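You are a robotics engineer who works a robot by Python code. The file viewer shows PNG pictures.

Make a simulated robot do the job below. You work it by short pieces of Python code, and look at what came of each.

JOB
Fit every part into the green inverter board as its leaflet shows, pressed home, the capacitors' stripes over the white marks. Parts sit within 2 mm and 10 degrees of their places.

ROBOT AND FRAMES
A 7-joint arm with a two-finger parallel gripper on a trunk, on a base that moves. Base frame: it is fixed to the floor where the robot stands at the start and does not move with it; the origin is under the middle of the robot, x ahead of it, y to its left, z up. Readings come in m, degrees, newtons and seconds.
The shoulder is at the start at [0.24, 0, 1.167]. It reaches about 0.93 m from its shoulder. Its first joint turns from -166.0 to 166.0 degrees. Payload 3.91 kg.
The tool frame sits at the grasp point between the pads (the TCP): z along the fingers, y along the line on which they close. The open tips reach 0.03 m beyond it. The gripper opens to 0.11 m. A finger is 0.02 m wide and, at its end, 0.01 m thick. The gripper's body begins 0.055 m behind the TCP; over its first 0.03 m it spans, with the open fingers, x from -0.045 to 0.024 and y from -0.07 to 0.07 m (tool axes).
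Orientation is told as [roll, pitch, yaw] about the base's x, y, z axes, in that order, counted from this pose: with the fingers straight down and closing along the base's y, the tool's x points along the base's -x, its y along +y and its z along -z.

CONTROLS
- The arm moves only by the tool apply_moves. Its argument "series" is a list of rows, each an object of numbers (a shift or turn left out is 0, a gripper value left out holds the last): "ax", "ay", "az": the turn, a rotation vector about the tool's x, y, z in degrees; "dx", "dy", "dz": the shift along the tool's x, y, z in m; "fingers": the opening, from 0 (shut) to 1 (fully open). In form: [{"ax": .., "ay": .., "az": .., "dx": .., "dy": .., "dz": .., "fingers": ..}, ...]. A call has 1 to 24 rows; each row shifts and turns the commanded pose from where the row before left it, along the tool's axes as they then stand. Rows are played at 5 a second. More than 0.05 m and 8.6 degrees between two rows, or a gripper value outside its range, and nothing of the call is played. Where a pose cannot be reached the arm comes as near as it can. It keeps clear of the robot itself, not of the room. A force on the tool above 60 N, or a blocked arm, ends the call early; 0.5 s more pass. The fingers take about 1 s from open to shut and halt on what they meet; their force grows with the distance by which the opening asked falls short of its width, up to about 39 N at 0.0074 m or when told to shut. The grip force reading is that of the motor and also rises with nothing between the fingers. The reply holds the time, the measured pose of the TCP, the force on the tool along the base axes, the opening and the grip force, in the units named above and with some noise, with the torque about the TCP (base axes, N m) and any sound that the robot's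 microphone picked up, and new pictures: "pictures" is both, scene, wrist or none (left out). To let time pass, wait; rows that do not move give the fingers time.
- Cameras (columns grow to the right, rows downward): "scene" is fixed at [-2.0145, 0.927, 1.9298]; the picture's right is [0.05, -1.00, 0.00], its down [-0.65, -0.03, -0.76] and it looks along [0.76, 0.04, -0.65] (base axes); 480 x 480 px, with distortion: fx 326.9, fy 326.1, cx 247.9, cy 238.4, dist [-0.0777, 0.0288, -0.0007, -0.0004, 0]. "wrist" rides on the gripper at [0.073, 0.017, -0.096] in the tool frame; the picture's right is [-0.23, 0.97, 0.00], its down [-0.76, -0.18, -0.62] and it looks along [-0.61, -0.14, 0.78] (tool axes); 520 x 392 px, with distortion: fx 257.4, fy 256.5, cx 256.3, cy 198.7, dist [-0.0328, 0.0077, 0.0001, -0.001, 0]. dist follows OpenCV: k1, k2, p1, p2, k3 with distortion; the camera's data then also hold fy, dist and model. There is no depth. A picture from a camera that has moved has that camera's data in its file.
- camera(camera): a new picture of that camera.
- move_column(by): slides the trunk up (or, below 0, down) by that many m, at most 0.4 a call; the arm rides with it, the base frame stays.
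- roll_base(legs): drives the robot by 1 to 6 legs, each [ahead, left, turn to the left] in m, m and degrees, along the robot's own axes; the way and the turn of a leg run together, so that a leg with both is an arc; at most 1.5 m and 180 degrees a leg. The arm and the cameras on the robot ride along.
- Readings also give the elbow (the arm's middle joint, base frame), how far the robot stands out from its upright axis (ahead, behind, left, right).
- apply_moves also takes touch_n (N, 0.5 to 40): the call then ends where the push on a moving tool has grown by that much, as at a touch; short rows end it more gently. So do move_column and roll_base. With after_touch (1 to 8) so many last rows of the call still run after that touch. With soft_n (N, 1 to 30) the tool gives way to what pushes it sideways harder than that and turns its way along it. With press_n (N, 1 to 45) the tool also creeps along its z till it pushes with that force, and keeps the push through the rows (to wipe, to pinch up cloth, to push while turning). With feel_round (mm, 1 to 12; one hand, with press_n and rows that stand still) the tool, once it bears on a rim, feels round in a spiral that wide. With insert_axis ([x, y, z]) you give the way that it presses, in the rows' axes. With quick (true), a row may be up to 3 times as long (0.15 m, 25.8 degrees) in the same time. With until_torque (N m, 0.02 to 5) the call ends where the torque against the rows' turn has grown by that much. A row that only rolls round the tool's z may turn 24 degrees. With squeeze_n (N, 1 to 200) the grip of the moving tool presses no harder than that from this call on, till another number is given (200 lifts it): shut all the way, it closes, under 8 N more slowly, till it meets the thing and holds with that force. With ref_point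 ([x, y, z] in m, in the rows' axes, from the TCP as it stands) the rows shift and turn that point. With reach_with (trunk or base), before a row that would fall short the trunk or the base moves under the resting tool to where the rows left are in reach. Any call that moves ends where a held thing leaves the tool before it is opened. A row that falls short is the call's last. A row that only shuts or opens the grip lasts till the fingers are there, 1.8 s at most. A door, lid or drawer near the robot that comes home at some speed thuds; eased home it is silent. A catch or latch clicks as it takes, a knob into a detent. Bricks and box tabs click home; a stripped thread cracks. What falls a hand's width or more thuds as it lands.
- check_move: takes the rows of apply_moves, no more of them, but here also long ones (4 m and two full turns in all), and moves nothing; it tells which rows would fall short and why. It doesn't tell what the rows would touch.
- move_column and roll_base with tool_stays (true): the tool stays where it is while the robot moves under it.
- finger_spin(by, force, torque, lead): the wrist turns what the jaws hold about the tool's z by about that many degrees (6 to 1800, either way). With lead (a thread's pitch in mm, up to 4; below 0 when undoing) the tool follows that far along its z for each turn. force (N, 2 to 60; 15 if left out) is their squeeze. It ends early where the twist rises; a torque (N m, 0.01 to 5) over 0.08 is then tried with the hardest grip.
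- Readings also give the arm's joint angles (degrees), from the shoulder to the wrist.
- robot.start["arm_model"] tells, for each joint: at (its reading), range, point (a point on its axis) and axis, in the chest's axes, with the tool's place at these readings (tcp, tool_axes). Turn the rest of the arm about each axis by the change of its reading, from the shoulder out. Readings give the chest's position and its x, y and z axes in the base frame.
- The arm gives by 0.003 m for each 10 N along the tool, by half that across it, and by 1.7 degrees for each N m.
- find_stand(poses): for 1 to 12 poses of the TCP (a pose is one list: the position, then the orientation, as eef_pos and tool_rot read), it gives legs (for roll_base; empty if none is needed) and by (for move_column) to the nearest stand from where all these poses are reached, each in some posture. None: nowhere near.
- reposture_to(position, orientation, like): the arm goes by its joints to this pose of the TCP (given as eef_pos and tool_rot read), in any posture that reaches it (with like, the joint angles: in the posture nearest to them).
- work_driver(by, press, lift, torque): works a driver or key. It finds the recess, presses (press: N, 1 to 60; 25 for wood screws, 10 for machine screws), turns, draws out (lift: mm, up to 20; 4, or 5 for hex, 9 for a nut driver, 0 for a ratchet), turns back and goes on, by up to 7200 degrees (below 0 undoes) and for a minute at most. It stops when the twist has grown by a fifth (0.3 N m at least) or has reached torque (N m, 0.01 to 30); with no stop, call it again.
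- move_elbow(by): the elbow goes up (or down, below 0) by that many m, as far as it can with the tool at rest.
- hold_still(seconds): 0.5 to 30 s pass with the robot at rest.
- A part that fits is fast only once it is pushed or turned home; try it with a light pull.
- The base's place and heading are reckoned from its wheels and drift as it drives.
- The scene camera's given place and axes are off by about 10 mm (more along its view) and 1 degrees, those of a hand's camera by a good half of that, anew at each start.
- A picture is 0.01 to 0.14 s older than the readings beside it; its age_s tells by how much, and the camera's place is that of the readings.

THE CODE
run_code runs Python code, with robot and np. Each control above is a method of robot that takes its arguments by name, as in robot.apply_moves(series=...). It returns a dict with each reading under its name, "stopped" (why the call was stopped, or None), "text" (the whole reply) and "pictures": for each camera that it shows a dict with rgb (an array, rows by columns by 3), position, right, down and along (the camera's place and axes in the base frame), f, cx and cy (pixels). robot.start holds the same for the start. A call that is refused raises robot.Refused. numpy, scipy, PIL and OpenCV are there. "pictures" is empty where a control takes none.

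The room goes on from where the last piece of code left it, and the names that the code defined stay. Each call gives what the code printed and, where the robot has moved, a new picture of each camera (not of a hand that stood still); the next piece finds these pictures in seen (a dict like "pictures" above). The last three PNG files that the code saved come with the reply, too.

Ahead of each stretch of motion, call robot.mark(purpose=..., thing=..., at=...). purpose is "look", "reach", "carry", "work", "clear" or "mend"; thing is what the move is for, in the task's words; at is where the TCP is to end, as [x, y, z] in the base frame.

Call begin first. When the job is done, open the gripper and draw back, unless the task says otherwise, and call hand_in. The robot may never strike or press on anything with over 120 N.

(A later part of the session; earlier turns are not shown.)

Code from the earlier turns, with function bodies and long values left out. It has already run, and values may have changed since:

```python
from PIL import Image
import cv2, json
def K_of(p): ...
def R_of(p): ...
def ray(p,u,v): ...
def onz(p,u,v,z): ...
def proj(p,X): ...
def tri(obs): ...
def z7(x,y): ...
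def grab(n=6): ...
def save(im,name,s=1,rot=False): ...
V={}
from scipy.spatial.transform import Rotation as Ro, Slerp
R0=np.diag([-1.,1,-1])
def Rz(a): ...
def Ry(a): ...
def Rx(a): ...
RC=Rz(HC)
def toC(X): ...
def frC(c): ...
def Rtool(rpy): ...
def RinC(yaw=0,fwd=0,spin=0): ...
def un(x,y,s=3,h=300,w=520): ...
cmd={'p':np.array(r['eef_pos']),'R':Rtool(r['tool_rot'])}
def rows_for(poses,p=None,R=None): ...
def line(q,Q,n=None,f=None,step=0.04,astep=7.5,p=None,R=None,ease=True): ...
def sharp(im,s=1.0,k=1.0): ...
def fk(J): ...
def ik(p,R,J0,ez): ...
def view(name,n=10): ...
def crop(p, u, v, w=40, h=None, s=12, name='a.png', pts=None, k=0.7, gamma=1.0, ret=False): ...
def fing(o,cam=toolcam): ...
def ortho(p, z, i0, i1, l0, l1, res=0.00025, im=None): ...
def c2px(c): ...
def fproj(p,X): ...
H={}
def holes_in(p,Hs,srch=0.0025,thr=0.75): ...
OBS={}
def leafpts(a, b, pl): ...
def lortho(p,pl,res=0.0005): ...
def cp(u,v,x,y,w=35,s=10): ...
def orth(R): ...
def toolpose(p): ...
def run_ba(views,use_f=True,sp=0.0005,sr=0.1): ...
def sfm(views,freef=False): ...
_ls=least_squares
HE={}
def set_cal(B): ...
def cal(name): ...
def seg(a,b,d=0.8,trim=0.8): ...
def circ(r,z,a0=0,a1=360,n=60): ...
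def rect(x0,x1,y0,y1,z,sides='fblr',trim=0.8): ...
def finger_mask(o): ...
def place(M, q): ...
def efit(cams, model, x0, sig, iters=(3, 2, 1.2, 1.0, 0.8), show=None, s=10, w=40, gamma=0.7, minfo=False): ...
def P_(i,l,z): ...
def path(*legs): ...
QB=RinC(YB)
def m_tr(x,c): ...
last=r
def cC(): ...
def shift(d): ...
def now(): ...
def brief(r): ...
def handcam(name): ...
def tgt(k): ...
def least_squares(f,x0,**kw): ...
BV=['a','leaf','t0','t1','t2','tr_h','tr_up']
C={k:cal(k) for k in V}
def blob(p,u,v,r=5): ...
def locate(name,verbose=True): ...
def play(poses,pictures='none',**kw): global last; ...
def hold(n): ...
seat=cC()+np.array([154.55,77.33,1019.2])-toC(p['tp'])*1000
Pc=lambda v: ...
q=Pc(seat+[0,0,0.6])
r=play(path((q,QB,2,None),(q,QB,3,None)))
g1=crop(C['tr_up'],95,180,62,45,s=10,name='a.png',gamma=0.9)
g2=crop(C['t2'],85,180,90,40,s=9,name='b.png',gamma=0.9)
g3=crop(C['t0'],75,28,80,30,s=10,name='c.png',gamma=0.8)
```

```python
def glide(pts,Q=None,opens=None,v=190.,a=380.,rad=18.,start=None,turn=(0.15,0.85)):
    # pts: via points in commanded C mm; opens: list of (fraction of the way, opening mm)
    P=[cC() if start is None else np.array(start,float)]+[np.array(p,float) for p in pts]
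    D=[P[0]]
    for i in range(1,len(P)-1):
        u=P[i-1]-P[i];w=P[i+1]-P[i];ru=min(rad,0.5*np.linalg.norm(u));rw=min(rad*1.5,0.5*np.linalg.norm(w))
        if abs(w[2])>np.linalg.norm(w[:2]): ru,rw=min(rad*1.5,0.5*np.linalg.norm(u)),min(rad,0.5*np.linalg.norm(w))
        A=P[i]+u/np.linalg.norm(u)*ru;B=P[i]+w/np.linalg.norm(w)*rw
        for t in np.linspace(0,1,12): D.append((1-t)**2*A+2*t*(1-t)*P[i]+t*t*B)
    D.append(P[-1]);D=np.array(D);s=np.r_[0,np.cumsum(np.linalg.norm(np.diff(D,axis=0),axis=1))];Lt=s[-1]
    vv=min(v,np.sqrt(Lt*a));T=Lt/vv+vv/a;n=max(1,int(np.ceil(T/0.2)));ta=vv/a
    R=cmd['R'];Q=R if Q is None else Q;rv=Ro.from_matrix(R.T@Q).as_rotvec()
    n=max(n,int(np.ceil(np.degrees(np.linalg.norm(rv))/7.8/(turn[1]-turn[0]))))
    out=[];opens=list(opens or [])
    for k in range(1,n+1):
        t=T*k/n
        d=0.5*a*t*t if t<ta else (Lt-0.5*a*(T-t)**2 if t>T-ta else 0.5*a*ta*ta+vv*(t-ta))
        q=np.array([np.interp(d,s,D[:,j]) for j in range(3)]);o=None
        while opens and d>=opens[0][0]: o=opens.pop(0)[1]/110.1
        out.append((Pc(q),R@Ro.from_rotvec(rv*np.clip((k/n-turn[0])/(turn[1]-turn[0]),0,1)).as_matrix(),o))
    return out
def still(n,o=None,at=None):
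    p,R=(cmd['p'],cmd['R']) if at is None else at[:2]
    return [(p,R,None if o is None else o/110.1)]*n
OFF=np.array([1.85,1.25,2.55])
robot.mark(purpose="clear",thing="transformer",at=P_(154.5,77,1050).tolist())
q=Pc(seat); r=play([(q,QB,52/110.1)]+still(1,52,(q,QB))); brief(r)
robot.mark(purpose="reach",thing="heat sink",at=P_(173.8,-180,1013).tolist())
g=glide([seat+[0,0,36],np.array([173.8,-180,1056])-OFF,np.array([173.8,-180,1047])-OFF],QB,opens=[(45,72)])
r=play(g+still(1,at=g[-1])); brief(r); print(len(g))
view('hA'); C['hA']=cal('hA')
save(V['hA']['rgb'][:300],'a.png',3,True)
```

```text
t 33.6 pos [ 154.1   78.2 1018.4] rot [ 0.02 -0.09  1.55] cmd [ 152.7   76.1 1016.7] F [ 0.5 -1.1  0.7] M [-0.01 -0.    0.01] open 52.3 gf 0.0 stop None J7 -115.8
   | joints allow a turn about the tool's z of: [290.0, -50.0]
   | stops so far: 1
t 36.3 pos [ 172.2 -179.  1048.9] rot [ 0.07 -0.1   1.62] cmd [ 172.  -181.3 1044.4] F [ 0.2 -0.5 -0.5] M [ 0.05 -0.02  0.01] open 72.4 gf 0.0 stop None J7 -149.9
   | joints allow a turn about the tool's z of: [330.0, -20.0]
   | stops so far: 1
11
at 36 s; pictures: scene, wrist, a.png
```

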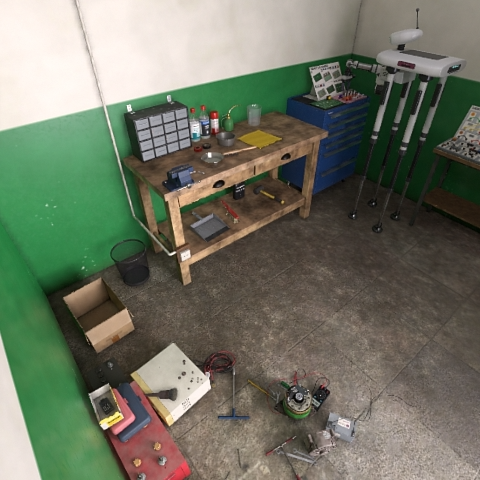

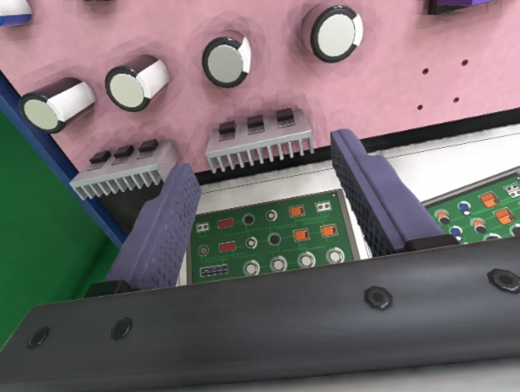

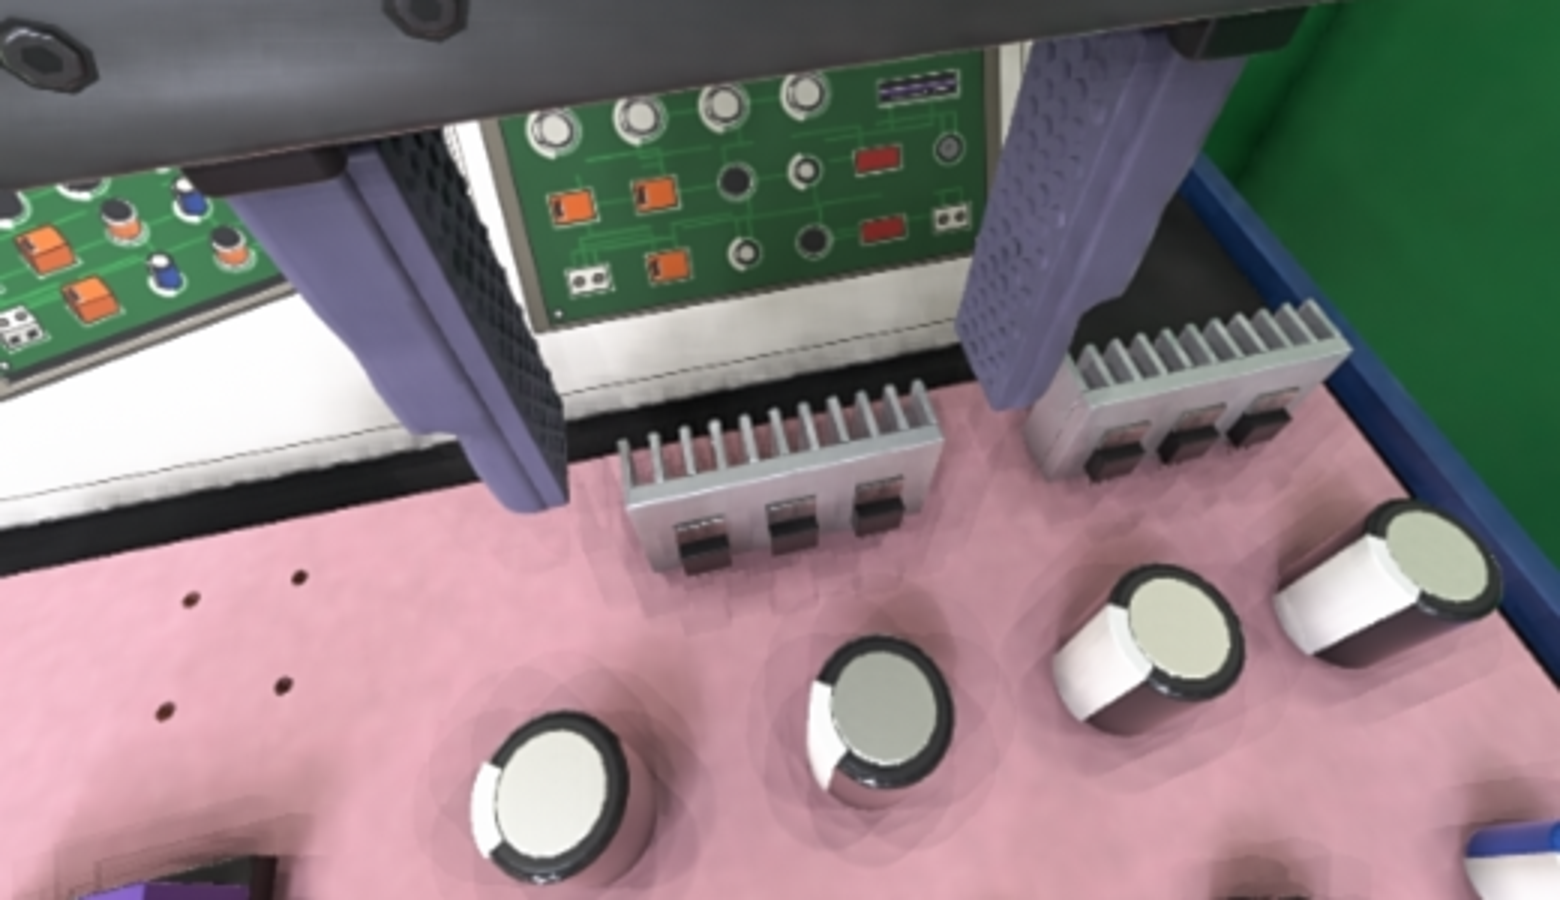

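```python
fh=[blob(C['hA'],*un(*b),r=6) for b in [(191,600),(299,578),(165,712),(284,686)]]
for z in (0.970,0.972,0.974):
    X=np.array([toC(onz(C['hA'],*u,z))*1000 for u in fh]); print(z,X.mean(0).round(2),[round(np.linalg.norm(X[a]-X[b]),2) for a,b in[(0,1),(2,3),(0,2),(1,3)]],np.degrees(np.arctan2((X[1]+X[3]-X[0]-X[2])[0],(X[0]+X[2]-X[1]-X[3])[1])))
g1=crop(C['hA'],260,140,62,42,s=11,name='a.png',gamma=0.9)
```

```text
0.97 [168.64 -62.16 970.  ] [np.float64(22.57), np.float64(22.53), np.float64(22.5), np.float64(22.52)] 1.2205150529406568
0.972 [167.85 -63.41 972.  ] [np.float64(22.3), np.float64(22.26), np.float64(22.23), np.float64(22.25)] 1.2205150529406528
0.974 [167.06 -64.66 974.  ] [np.float64(22.03), np.float64(21.99), np.float64(21.96), np.float64(21.98)] 1.2205150529407185
at 36 s; pictures: a.png
```

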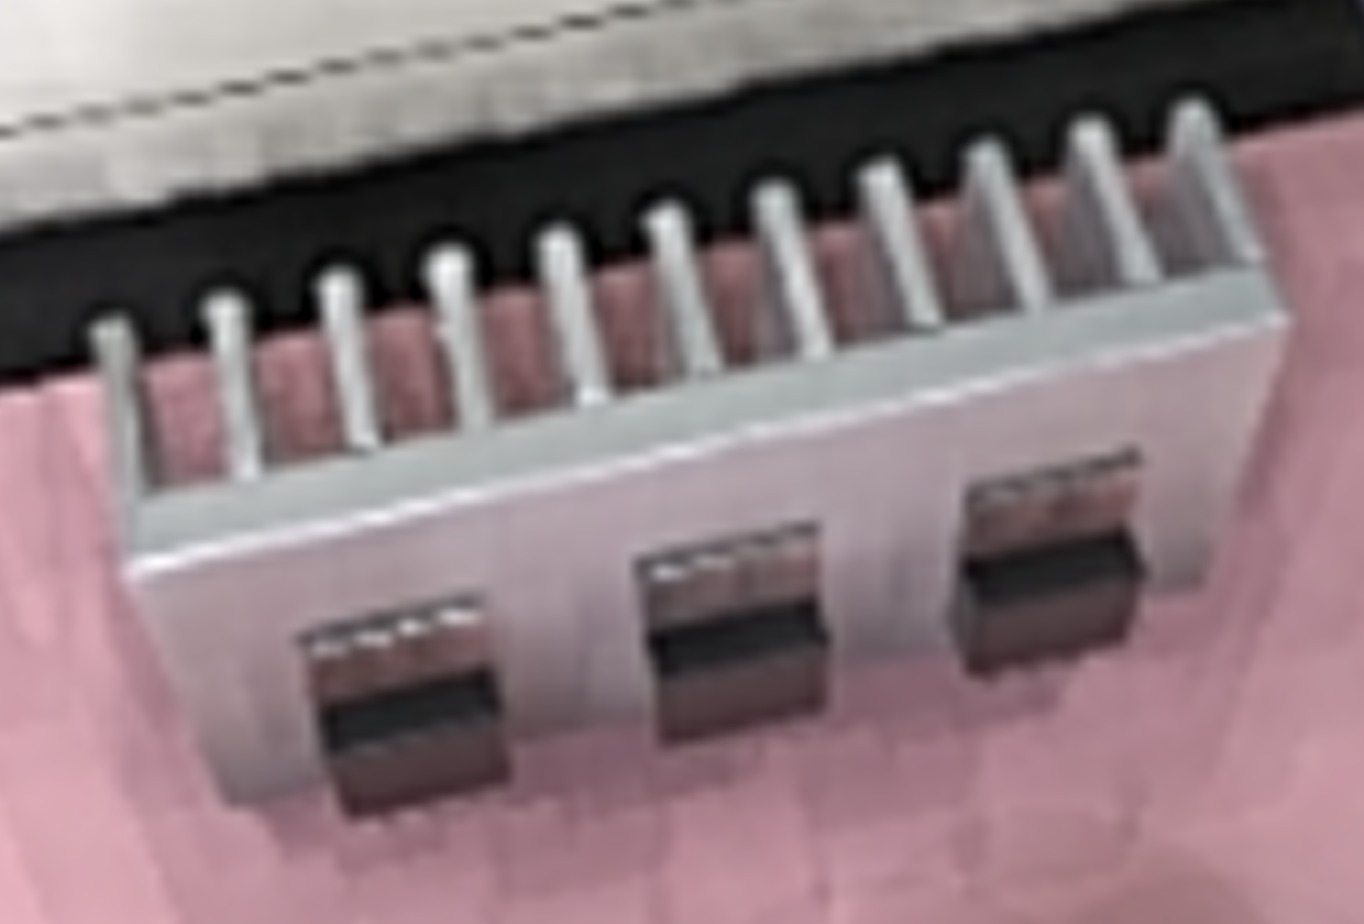

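```python
def pfit(c,pts,uv,x0,sig,dims):
    # pts(d)-> Nx3 model points; x=[in,left,z,yaw,roll,pitch,*dims]
    x0=np.r_[x0,dims].astype(float);sig=np.array(sig,float);fr=sig>0
    def f(y):
        x=x0.copy();x[fr]=y;M=np.array(pts(x[6:]),float)
        return np.r_[((fproj(c,place(np.c_[M,M*0],x[:6])[0])-uv)/0.4).ravel(),(y-x0[fr])/sig[fr]]
    s=_ls(f,x0[fr],method='lm');x=x0.copy();x[fr]=s.x;sd=np.zeros(len(x));sd[fr]=np.sqrt(np.diag(np.linalg.inv(s.jac.T@s.jac)))
    print('  pfit',x.round(2),'sd',sd.round(2),'res',(s.fun[:2*len(uv)]*0.4).round(1));return x
def p_hs(d):
    a,b,h=d; return [(-a/2,b/2,h),(-a/2,-b/2,h),(a/2,b/2,h),(a/2,-b/2,h),(-a/2,b/2,0),(-a/2,-b/2,0)]
uv=np.array([g1(*p_) for p_ in[(122,580),(1292,318),(90,318),(1210,96),(226,805),(1208,588)]])
x=pfit(C['hA'],p_hs,uv,[173,-180,974,1.3,0,0],[3,3,0,5,0,0,2,2,3],[15,60,34])
print(toC(C['hA']['tp'])*1000)
```

```text
pfit [ 172.03 -179.64  974.      1.33    0.      0.     14.24   60.26   33.37] sd [0.23 0.1  0.   0.19 0.   0.   0.27 0.25 0.47] res [-0.1  0.6 -0.4 -0.3 -0.4 -0.2  0.5  0.1  0.5 -0.5 -0.1  0.2]
[ 172.2167 -178.951  1048.9104]
at 36 s; pictures: none, as the robot has not moved
```

```python
def grasp(d,Q=None,lift=42,pre=None,sq=None):
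    Q=cmd['R'] if Q is None else Q
    c=cC();b=c+np.array(d)
    rows=[(Pc(c+[d[0],d[1],d[2]*0.2]),Q,None),(Pc(c+[d[0],d[1],d[2]*0.55]),Q,None),(Pc(c+[d[0],d[1],d[2]*0.88]),Q,None),(Pc(b),Q,None),(Pc(b),Q,None),(Pc(b),Q,0.0)]
    r=play(rows,**({} if sq is None else dict(squeeze_n=sq))); brief(r); return r
robot.mark(purpose="reach",thing="heat sink",at=P_(172,-179.6,1015).tolist())
r=grasp([-0.2,-0.7,-34]); view('hA_g')
robot.mark(purpose="carry",thing="heat sink",at=P_(156,258,1018).tolist())
c=cC(); r=play([(Pc(c+[0,0,z]),QB,None) for z in(4,16,34,46)]); brief(r)
view('hA_u'); C['hA_u']=cal('hA_u')
g1=crop(C['hA_u'],262,150,85,60,s=8,name='a.png',gamma=0.9)
```

```text
t 38.6 pos [ 173.  -178.8 1014.5] rot [-0.08 -0.1   1.59] cmd [ 171.8 -182.  1010.4] F [ 0.3 -0.3  0. ] M [-0.01  0.02  0.02] open 58.9 gf 38.6 stop None J7 -149.7
   | mean force: [-0.07, -0.06, 0.08]
   | joints allow a turn about the tool's z of: [330.0, -20.0]
   | stops so far: 1
t 39.8 pos [ 172.1 -180.2 1058.5] rot [-0.1  -0.13  1.62] cmd [ 171.8 -182.  1056.4] F [ 0.3  0.5 -1.2] M [-0.    0.01 -0.01] open 58.9 gf 38.7 stop None J7 -150.0
   | joints allow a turn about the tool's z of: [330.0, -20.0]
   | stops so far: 1
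at 40 s; pictures: scene, wrist, a.png
```

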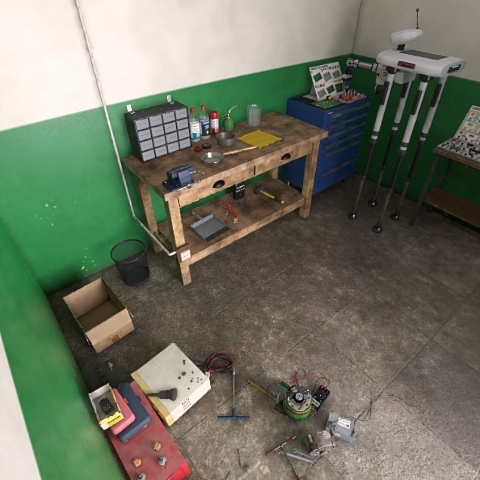

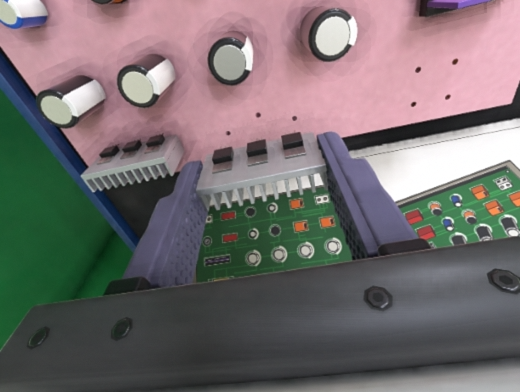

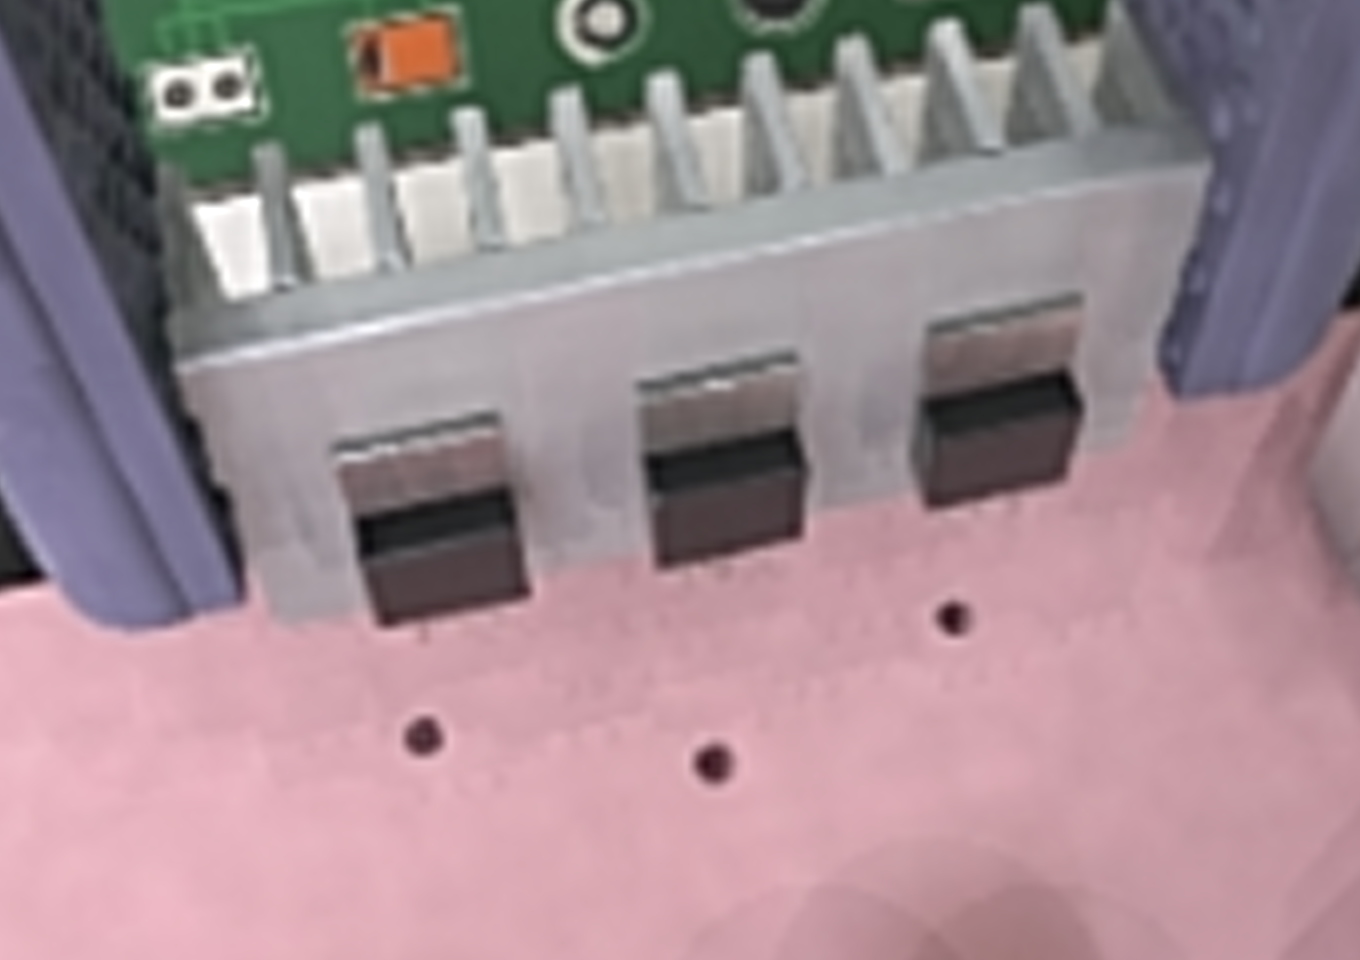

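```python
ZF=0.9738
FH={('tr',i):toC(onz(C['hA'],*u,0.974)) for i,u in enumerate(fh)}
for k in FH: FH[k]=FH[k]+np.array([0.0008,0.0002,-0.0002])
ctr=np.mean(list(FH.values()),0)
for k,(a,b) in zip(list(FH),[(11,11),(11,-11),(-11,11),(-11,-11)]): FH[k]=ctr+Rz(1.25)@np.array([a,b,0])*1e-3
yy2,xx2=np.mgrid[-14:15,-14:15]*0.0002; rr2=np.hypot(xx2,yy2)
def fhole(p,c,srch=0.003):
    uv=fproj(p,frC(c))[0]
    if not(7<uv[0]<512 and 7<uv[1]<300): return None
    if finger_mask(p['open'])[int(uv[1]),int(uv[0])]: return None
    res=0.0002;n=int(srch/res)+14
    o=ortho(p,c[2],c[0]-(n+0.5)*res,c[0]+n*res,c[1]-(n+0.5)*res,c[1]+n*res,res,p['rgb'].mean(2))
    T=cv2.GaussianBlur((rr2>0.0013).astype(np.float32),(0,0),2.5,borderType=cv2.BORDER_REPLICATE)
    m=cv2.matchTemplate(o,T,cv2.TM_CCOEFF_NORMED);y,x=np.unravel_index(m.argmax(),m.shape)
    if m[y,x]<0.8 or min(x,y)==0 or x==m.shape[1]-1 or y==m.shape[0]-1: return None
    pat=o[y:y+29,x:x+29]
    if np.median(pat[rr2>0.002])-pat[rr2<0.0007].mean()<25: return None
    dx=0.5*(m[y,x-1]-m[y,x+1])/(m[y,x-1]-2*m[y,x]+m[y,x+1]); dy=0.5*(m[y-1,x]-m[y+1,x])/(m[y-1,x]-2*m[y,x]+m[y+1,x])
    return fproj(p,frC(c+np.array([(n-14-y-dy)*res,(n-14-x-dx)*res,0])))[0]
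def refine(p,X,U,name,sp=1.0):
    cR=R_of(p)
    def f(x):
        R=Ro.from_rotvec(x[3:],degrees=True).as_matrix(); 
        r=((c2px((X-(p['tp']+x[:3]*1e-3+R@(p['position']-p['tp'])))@(R@cR))-U)/0.12).ravel()
        return np.r_[np.sign(r)*np.sqrt(8*np.log1p(r*r/8)),x[:3]/sp,x[3:]/0.04]
    def f0(x): return np.r_[((c2px((X-(p['position']+x*1e-3))@cR)-U)/0.12).ravel(),x/sp]
    x0=_ls(f0,np.zeros(3),method='lm').x
    s=_ls(f,np.r_[x0,0,0,0],method='lm'); x=s.x; R=Ro.from_rotvec(x[3:],degrees=True).as_matrix(); q=dict(p)
    q['position']=p['tp']+x[:3]*1e-3+R@(p['position']-p['tp']); q['tp']=p['tp']+x[:3]*1e-3; q['tR']=R@p['tR']
    for k in('right','down','along'): q[k]=R@p[k]
    sd=np.sqrt(np.diag(RC.T@np.linalg.inv(s.jac.T@s.jac)[:3,:3]@RC))
    print(' located',name,(toC(q['tp'])*1000).round(2),'corr',(x[:3]@RC).round(2),'sd',sd.round(2),'n',len(X),'rms',round(float(np.sqrt(np.mean(s.fun[:-6]**2))*0.12),2),'rot',Ro.from_matrix(RC.T@q['tR']@R0.T).as_euler('xyz',degrees=True).round(2))
    return q
def flocate(name):
    p=cal(name); ob={k:fhole(p,c) for k,c in FH.items()}; ks=[k for k in ob if ob[k] is not None]
    if len(ks)<1: print(' no foam holes',name); C[name]=p; return p
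    C[name]=refine(p,frC(np.array([FH[k] for k in ks])),np.array([ob[k] for k in ks]),name); return C[name]
for k in('hA','hA_g','hA_u'): flocate(k)
pu=C['hA_u']
for i,px in enumerate([(424,736),(714,763),(953,618)]):
    c=toC(onz(pu,*g1(*px),ZF)); FH[('hA',i)]=toC(onz(pu,*fhole(pu,c),ZF)); print(FH[('hA',i)]*1000)
def intool(c,Xc):  # point in C (m) -> hand frame, axes like C at yaw 0 (mm)
    return ((frC(Xc)-c['tp'])@c['tR'])@R0*1000
print([intool(C['hA_g'],FH[('hA',i)]).round(2) for i in range(3)])
x=pfit(C['hA'],p_hs,uv,[173,-180,ZF*1000,1.3,0,0],[3,3,0,5,0,0,2,2,3],[15,60,34])
d=np.abs(V['hA_g']['rgb']-V['hA_u']['rgb'])
Image.fromarray(np.hstack([crop(V['hA_g'],262,165,70,50,s=6,ret=True),crop(V['hA_u'],262,165,70,50,s=6,ret=True)])).save('a.png')
hc=handcam('hA_u')
x=pfit(hc,lambda d:[p_hs(d)[i] for i in(0,1,4,5)],np.array([g1(*p_) for p_ in[(178,370),(1208,165),(270,626),(1130,445)]]),[0,0,-41,0,0,0],[3,3,3,5,0,0,0,0,0],[14.24,60.2,33.4])
```

```text
located hA [ 172.91 -178.88 1048.93] corr [0.7  0.07 0.02] sd [0.16 0.22 0.35] n 4 rms 0.06 rot [ 0.06 -0.1   1.61]
 located hA_g [ 172.64 -180.02 1014.43] corr [-0.4  -1.26 -0.02] sd [0.19 0.25 0.34] n 3 rms 0.09 rot [-0.08 -0.09  1.57]
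 located hA_u [ 171.32 -179.53 1059.4 ] corr [-0.79  0.62  0.89] sd [0.17 0.23 0.4 ] n 4 rms 0.08 rot [-0.1  -0.13  1.62]
[ 173.0012 -155.471   973.8   ]
[ 165.5451 -179.5397  973.8   ]
[ 174.258 -203.392  973.8  ]
[array([  0.97,  24.59, -40.59]), array([ -7.15,   0.73, -40.62]), array([  0.91, -23.35, -40.66])]
  pfit [ 172.82 -179.59  973.8     1.32    0.      0.     14.26   60.34   33.42] sd [0.23 0.1  0.   0.19 0.   0.   0.27 0.25 0.47] res [-0.1  0.6 -0.4 -0.3 -0.4 -0.2  0.5  0.1  0.5 -0.5 -0.1  0.2]
  pfit [  1.14  -0.   -41.79  -0.21   0.     0.    14.24  60.2   33.4 ] sd [0.22 0.11 0.35 0.22 0.   0.   0.   0.   0.  ] res [ 0.7 -0.  -0.5 -0.1 -0.9  0.   0.6  0.1]
at 40 s; pictures: a.png
```

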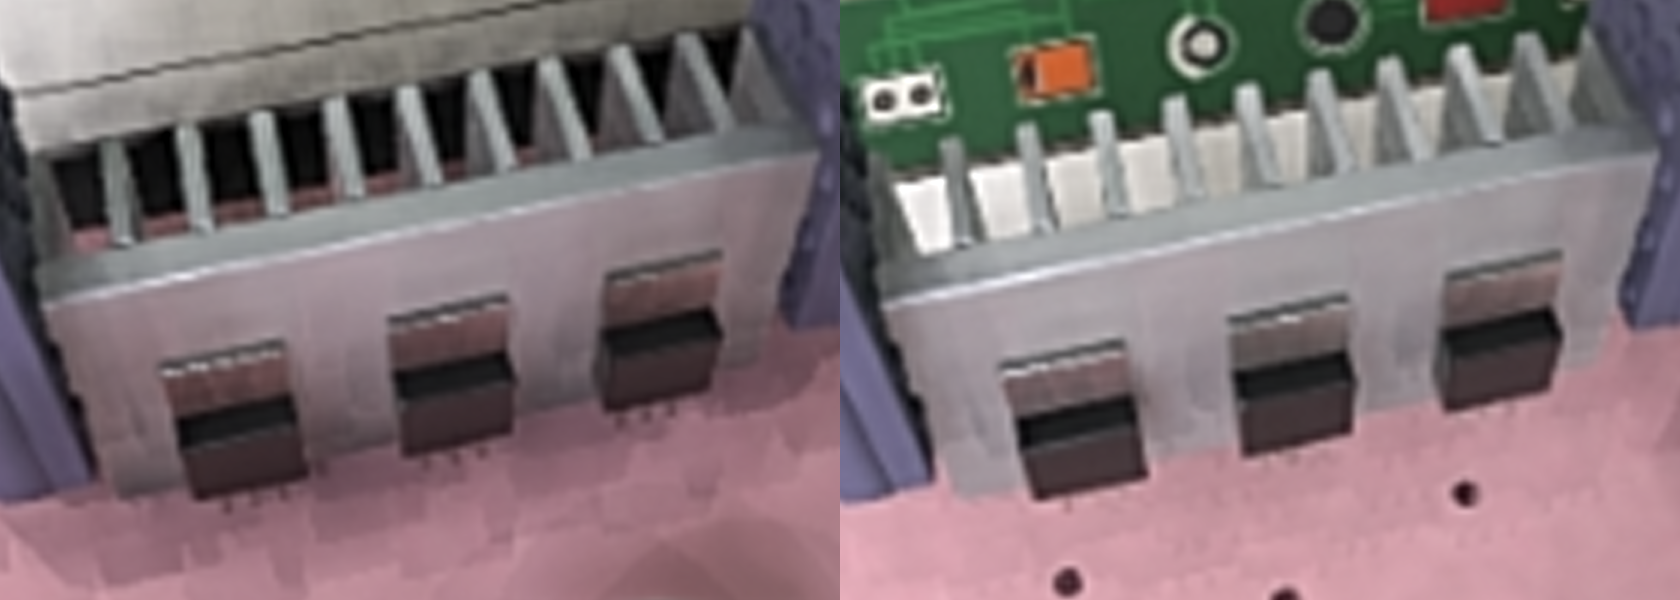

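```python
def blocate(name):
    p=cal(name); ob=holes_in(p,{k:v for k,v in H.items() if k[0] not in DONE},0.003); m=finger_mask(p['open'])
    ob={k:u for k,u in ob.items() if not m[int(u[1]),int(u[0])]}; OBS[name]=ob; ks=list(ob)
    if len(ks)<1: print(' no holes',name); C[name]=p; return p
    C[name]=refine(p,frC(np.array([H[k] for k in ks])),np.array([ob[k] for k in ks]),name); return C[name]
DONE={'tr'}
def tool_goal(tg,inh,yaw=1.6):
    # tool position (C mm) that puts the in-hand point inh on the board point tg
    return np.array(tg)-Rz(yaw)@np.array(inh)
tg=(H[('hs1',0)]+H[('hs1',2)])/2*1000; inh=np.array([1.1,0.15,-42.0]); G=tool_goal(tg,inh); print(tg,G)
OFF=np.array([1.0,1.2,3.0])
c=cC(); h=G+[0,0,9]-OFF
g=glide([[c[0]-2,c[1]+20,1071],[h[0],h[1],1071],h],QB,rad=24)
r=play(g+still(1,at=g[-1])); brief(r)
view('hA_h'); p=blocate('hA_h'); print(G+[0,0,9]-toC(p['tp'])*1000)
save(V['hA_h']['rgb'][:300],'a.png',3,True)
```

```text
[158.6242 259.5603 976.9156] [ 157.5289  259.3797 1018.9156]
t 43.3 pos [ 157.6  260.8 1028.1] rot [ 0.04 -0.02  1.54] cmd [ 156.5  258.2 1024.9] F [ 1.2 -0.3 -0.5] M [-0.01 -0.01  0.01] open 58.9 gf 39.1 stop None J7 -104.7
   | joints allow a turn about the tool's z of: [280.0, -60.0]
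   | stops so far: 1
 located hA_h [ 156.9   260.61 1028.72] corr [-0.68 -0.16  0.6 ] sd [0.05 0.04 0.09] n 12 rms 0.11 rot [0.03 0.   1.63]
[ 0.6269 -1.2338 -0.8027]
at 43 s; pictures: scene, wrist, a.png
```

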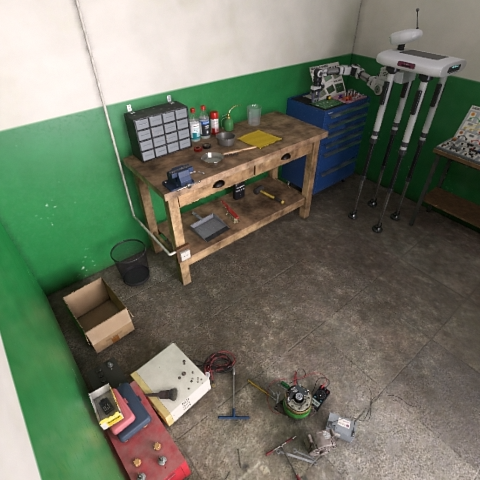

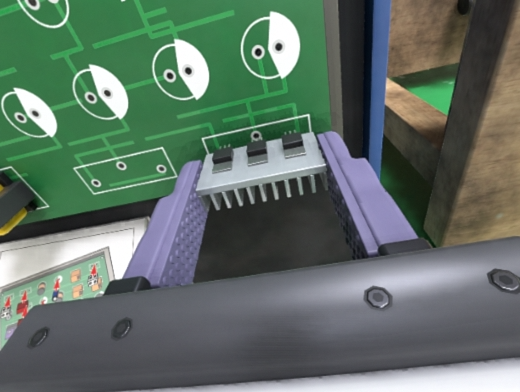

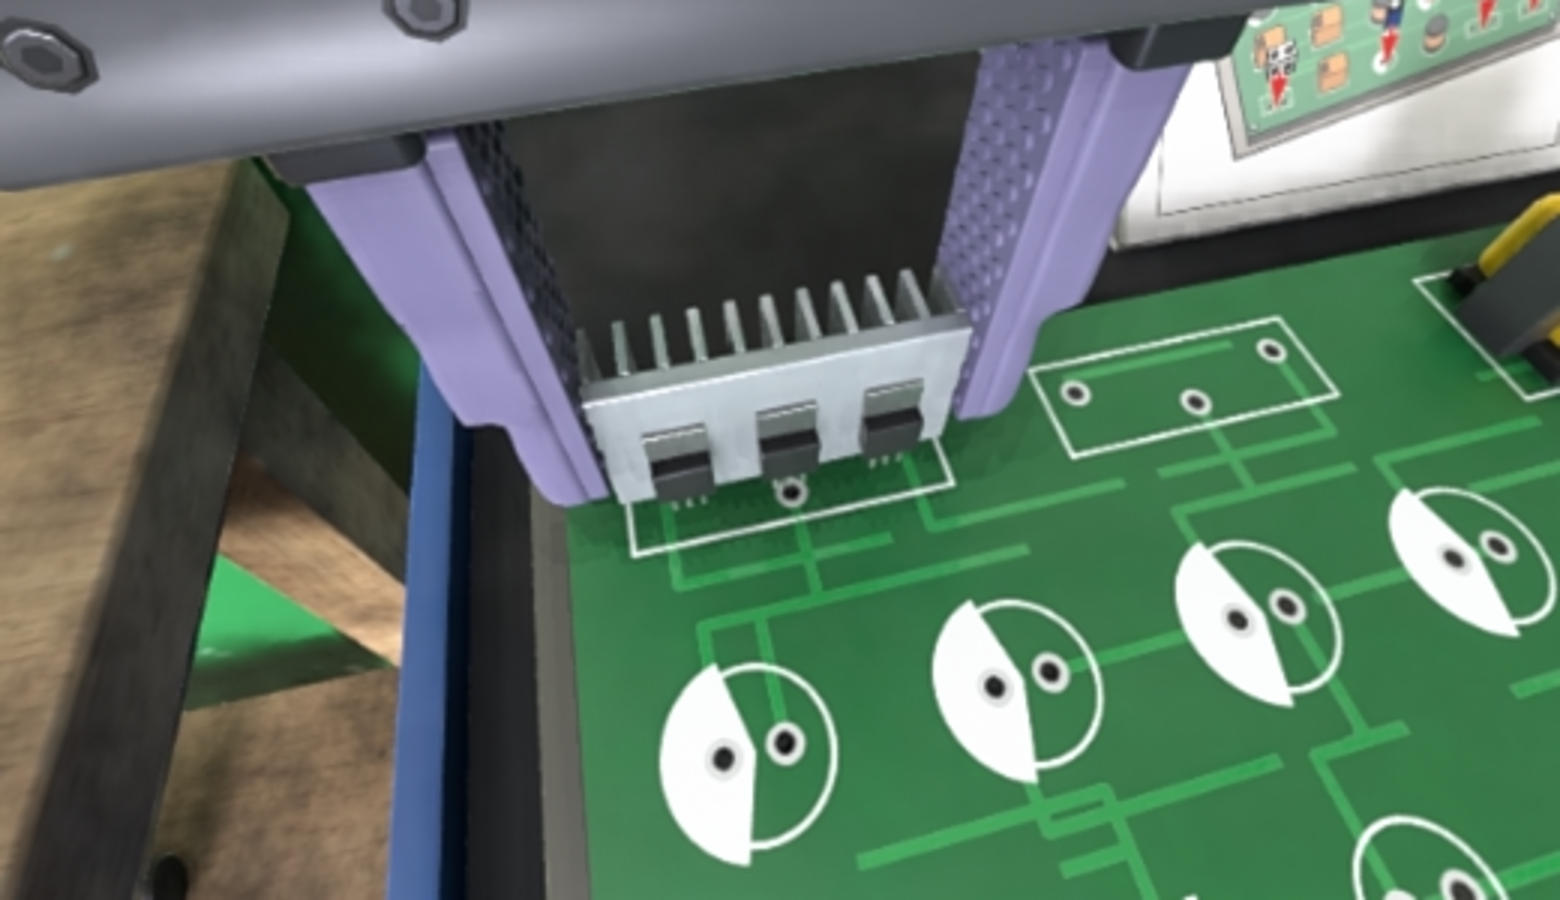

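```python
def remap(names,rounds=3):
    import io,contextlib
    for it in range(rounds):
        acc={}
        for v in names:
            for k,u in OBS[v].items():
                X=onz(C[v],*u,HE['zb']); d=np.linalg.norm(X-C[v]['position']); cs=(C[v]['position'][2]-HE['zb'])/d
                acc.setdefault(k,[]).append((toC(X),(cs/d)**2))
        for k,l in acc.items(): H[k]=sum(x*w for x,w in l)/sum(w for x,w in l)
        for v in names:
            ks=list(OBS[v])
            if len(ks)>=3:
                with contextlib.redirect_stdout(io.StringIO()): C[v]=refine(cal(v),frC(np.array([H[k] for k in ks])),np.array([OBS[v][k] for k in ks]),v)
BN=['a','t1','t2','tr_h','tr_h2','hA_h']; H_old={k:v.copy() for k,v in H.items()}
remap(BN); print('map change max',max(np.linalg.norm(H[k]-H_old[k]) for k in H)*1000)
p=blocate('hA_h')
tg=(H[('hs1',0)]+H[('hs1',2)])/2*1000; G=tool_goal(tg,inh); print(G)
ST={}
def insert(G,p,Q=None,depth=5.5,guard=20):
    Q=cmd['R'] if Q is None else Q
    seat=cC()+G-toC(p['tp'])*1000; ST['seat']=seat; ST['Q']=Q; up=cC()[2]-seat[2]
    rows=[(Pc(seat+[0,0,z]),Q,None) for z in (max(up-1,7),6.5,4,1.5,-1,-3.5,-depth,-depth,-depth)]
    r=play(rows,touch_n=guard); brief(r); return r
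robot.mark(purpose="work",thing="heat sink: press it home in the board",at=Pc(G).tolist())
r=insert(G,p)
view('hA_p'); p=blocate('hA_p'); print('to goal',G-toC(p['tp'])*1000)
g1=crop(p,262,150,85,60,s=8,name='a.png',gamma=0.9)
```

```text
map change max 0.18978183135547663
 located hA_h [ 156.92  260.64 1028.76] corr [-0.65 -0.14  0.64] sd [0.04 0.04 0.09] n 12 rms 0.06 rot [ 0.03 -0.    1.61]
[ 157.5617  259.4099 1018.9156]
t 45.3 pos [ 157.3  258.9 1016.4] rot [ 0.03 -0.11  1.6 ] cmd [ 157.2  257.  1009.6] F [-1.9  4.4  9.4] M [-0.38 -0.01 -0.05] open 58.9 gf 39.3 stop None J7 -104.8
   | mean force: [-3.72, 0.43, 8.99]
   | joints allow a turn about the tool's z of: [280.0, -60.0]
   | heard: snap
   | stops so far: 1
 located hA_p [ 157.44  259.45 1017.72] corr [0.09 0.54 1.29] sd [0.04 0.04 0.09] n 10 rms 0.09 rot [ 0.01 -0.09  1.66]
to goal [ 0.1248 -0.0446  1.1969]
at 45 s; pictures: scene, wrist, a.png
```

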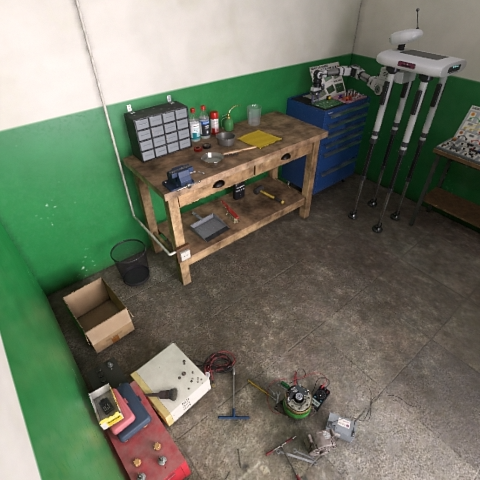

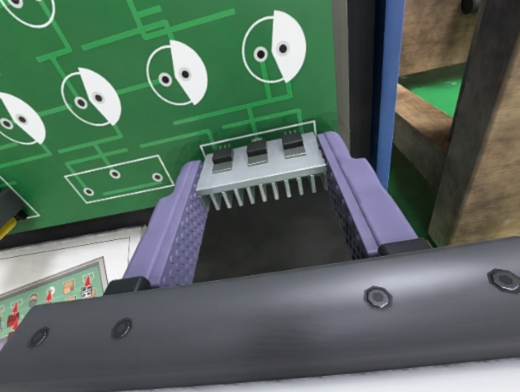

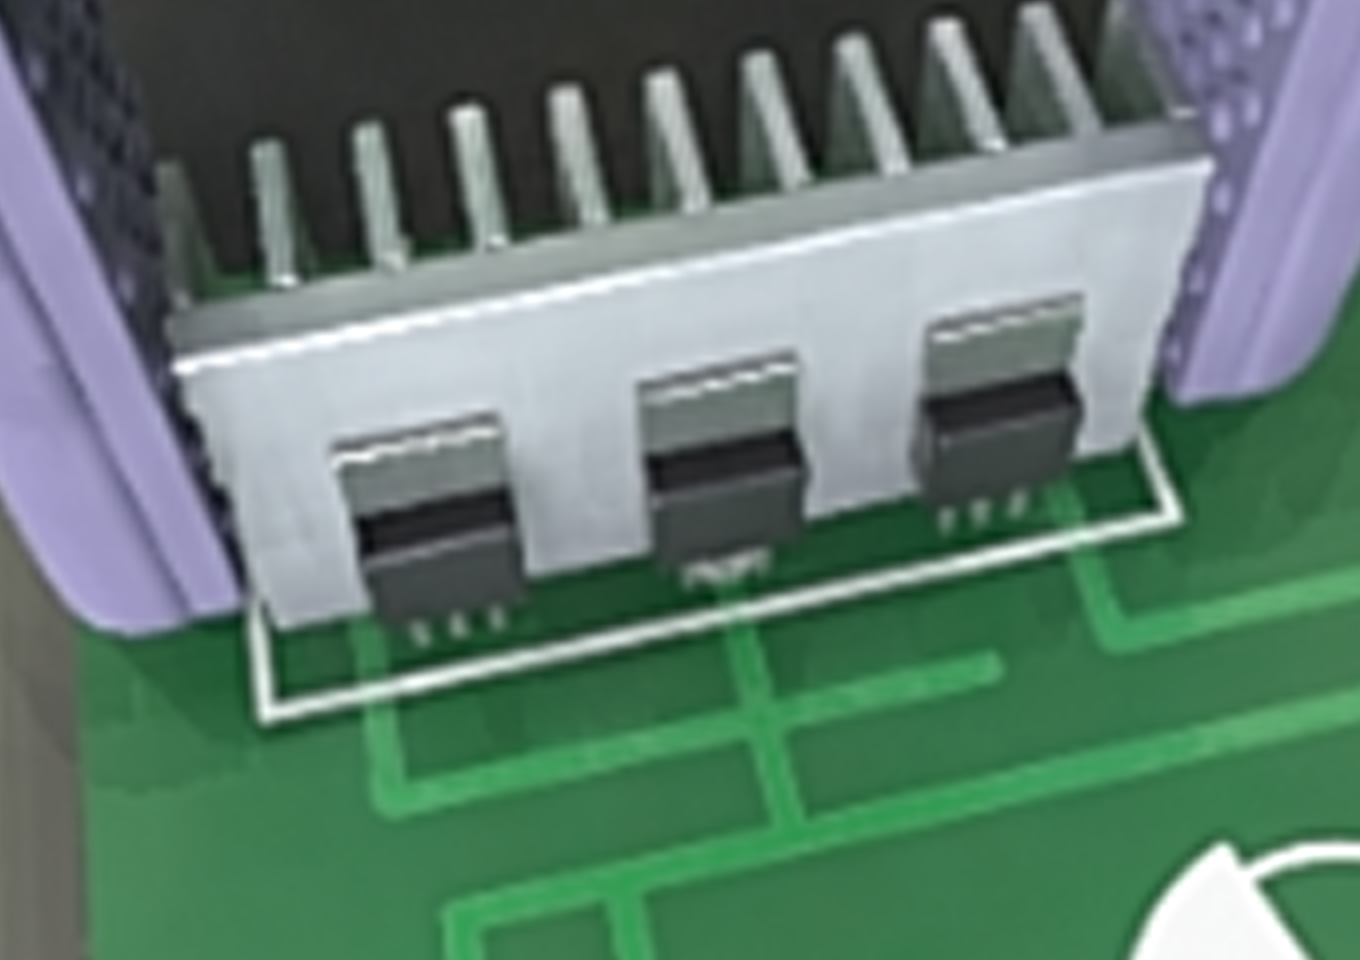

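```python
def pull(name,G,p,amount=1.0):
    n=ST['seat']+[0,0,(toC(p['tp'])*1000-G)[2]]; ST['neutral']=n; z0=toC(p['tp'])[2]*1000
    q=Pc(n+[0,0,amount]); Q=cmd['R']
    r=play(path((q,Q,2,None),(q,Q,2,None))); brief(r)
    view(name); p2=blocate(name); print(' rose by',round(toC(p2['tp'])[2]*1000-z0,2)); return r,p2
r,p2=pull('hA_q',G,p)
```

```text
t 46.2 pos [ 157.4  258.9 1016.4] rot [-0.01 -0.09  1.6 ] cmd [ 157.2  257.  1014.9] F [-1.4  2.   0.1] M [-0.03 -0.03 -0.05] open 58.9 gf 39.6 stop None J7 -104.7
   | mean force: [-3.36, 0.13, 0.42]
   | joints allow a turn about the tool's z of: [280.0, -60.0]
   | stops so far: 1
 located hA_q [ 157.46  259.48 1017.66] corr [0.07 0.56 1.24] sd [0.04 0.04 0.09] n 10 rms 0.09 rot [-0.02 -0.07  1.65]
 rose by -0.06
at 46 s; pictures: scene, wrist
```

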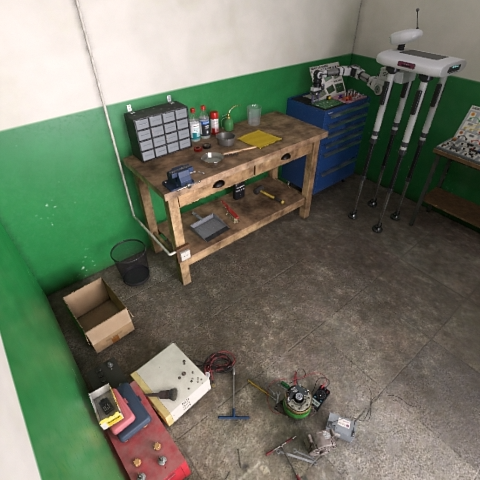

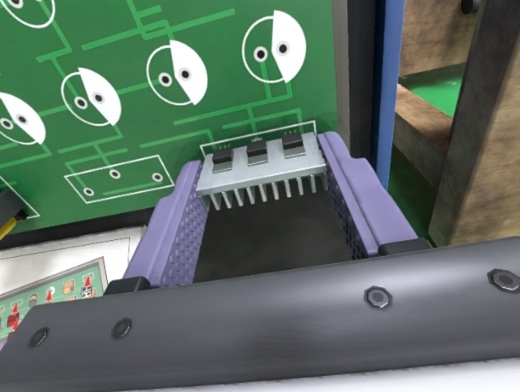

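```python
def mF(r): return np.array(r.get('mean force',r['force']))@RC
def pull(name,p,K=1.8,target=-2.2,n=2):
    F=mF(last); z0=toC(p['tp'])[2]*1000; c=cC()
    lat=np.clip(F[:2]/5.0,-1,1)
    q=Pc(c+[lat[0],lat[1],(F[2]-target)/K]); Q=cmd['R']
    r=play(path((q,Q,n,None),(q,Q,2,None))); brief(r)
    view(name); p2=blocate(name); F2=mF(r); print(' PULL force',F2.round(1),'rose by',round(toC(p2['tp'])[2]*1000-z0,2),'K',round((F[2]-F2[2])/(cC()[2]-c[2]),2)); return r,p2
r,p2=pull('hA_q',p,K=1.7,n=1)
```

```text
t 46.9 pos [ 157.4  258.9 1016.4] rot [-0.02 -0.09  1.58] cmd [ 156.7  257.4 1016.4] F [-1.4  0.6 -5.1] M [-0.03 -0.03  0.06] open 58.9 gf 39.0 stop None J7 -104.6
   | mean force: [-1.49, 0.05, -4.34]
   | joints allow a turn about the tool's z of: [280.0, -60.0]
   | stops so far: 1
 located hA_q [ 157.45  259.49 1017.66] corr [0.07 0.61 1.24] sd [0.04 0.04 0.09] n 10 rms 0.09 rot [-0.03 -0.07  1.64]
 PULL force [-1.1  1.  -4.3] rose by -0.06 K 3.09
at 47 s; pictures: scene, wrist
```

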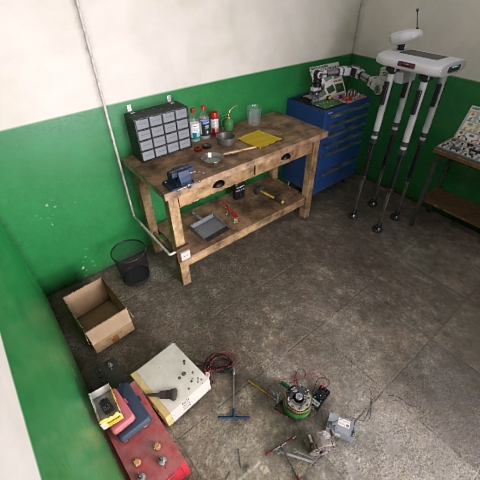

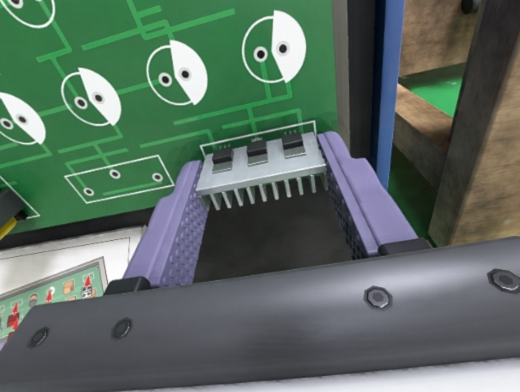

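```python
def pull(name,p,target=-2.0):
    F=mF(last); z0=toC(p['tp'])[2]*1000; c=cC()
    lat=np.clip(F[:2]/5.0,-1,1)
    q=Pc(c+[lat[0],lat[1],(F[2]-target)/3.0+2.4]); Q=cmd['R']
    r=play(path((q,Q,2,None),(q,Q,2,None))); brief(r)
    view(name); p2=blocate(name); F2=mF(r); print(' PULL force',F2.round(1),'rose by',round(toC(p2['tp'])[2]*1000-z0,2)); return r,p2
def release(thing,o,top=1050):
    c=cC(); robot.mark(purpose="clear",thing=thing,at=P_(c[0],c[1],top).tolist())
    q=Pc(c+[0,0,-1.2]); r=play([(q,cmd['R'],o/110.1)]+still(1,o,(q,cmd['R']))); brief(r); return r
DONE.add('hs1')
release('heat sink',68)
x=pfit(C['hA'],lambda d:[p_hs(d)[i] for i in(0,1,3,4)],np.array([un(*p_) for p_ in[(1094,408),(1351,348),(1314,299),(1050,481)]]),[174,-270,ZF*1000,1.3,0,0],[3,3,0,5,0,0,0,0,0],[14.24,60.2,33.4])
OFF=np.array([1.0,2.2,4.0])
robot.mark(purpose="reach",thing="second heat sink",at=P_(x[0],x[1],1015).tolist())
c=cC(); h=np.array([x[0],x[1],1047])-OFF
g=glide([[c[0],c[1],1058],[h[0],h[1],1056],h],QB,opens=[(45,72)],rad=10)
print(len(g),robot.check_move(series=rows_for(g))['text'])
r=play(g+still(1,at=g[-1])); brief(r)
view('hB'); p=flocate('hB')
g1=crop(p,260,140,62,42,s=11,name='a.png',gamma=0.9)
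```

```text
t 47.7 pos [ 159.5  257.9 1019.7] rot [-0.1  -0.13  1.56] cmd [ 156.7  257.4 1015.2] F [ 0.1  0.1 -0.4] M [0.02 0.05 0.  ] open 67.9 gf 0.1 stop None J7 -104.8
   | joints allow a turn about the tool's z of: [280.0, -60.0]
   | stops so far: 1
  pfit [ 174.93 -270.43  973.8     1.46    0.      0.     14.24   60.2    33.4 ] sd [0.14 0.15 0.   0.23 0.   0.   0.   0.   0.  ] res [ 0.2  0.2 -1.4 -0.1  0.7  0.7  0.5 -0.5]
18 every row is in reach
t 51.7 pos [ 173.6 -271.4 1045.6] rot [ 0.05 -0.06  1.68] cmd [ 173.9 -272.6 1043. ] F [ 0.1  0.1 -0.2] M [-0.02 -0.01 -0.01] open 71.9 gf 0.1 stop None J7 -163.7
   | joints allow a turn about the tool's z of: [340.0, 0.0]
   | stops so far: 1
 located hB [ 174.65 -272.15 1046.38] corr [ 1.04 -0.71  0.81] sd [0.16 0.17 0.33] n 3 rms 0.09 rot [ 0.04 -0.06  1.69]
at 52 s; pictures: scene, wrist, a.png
```

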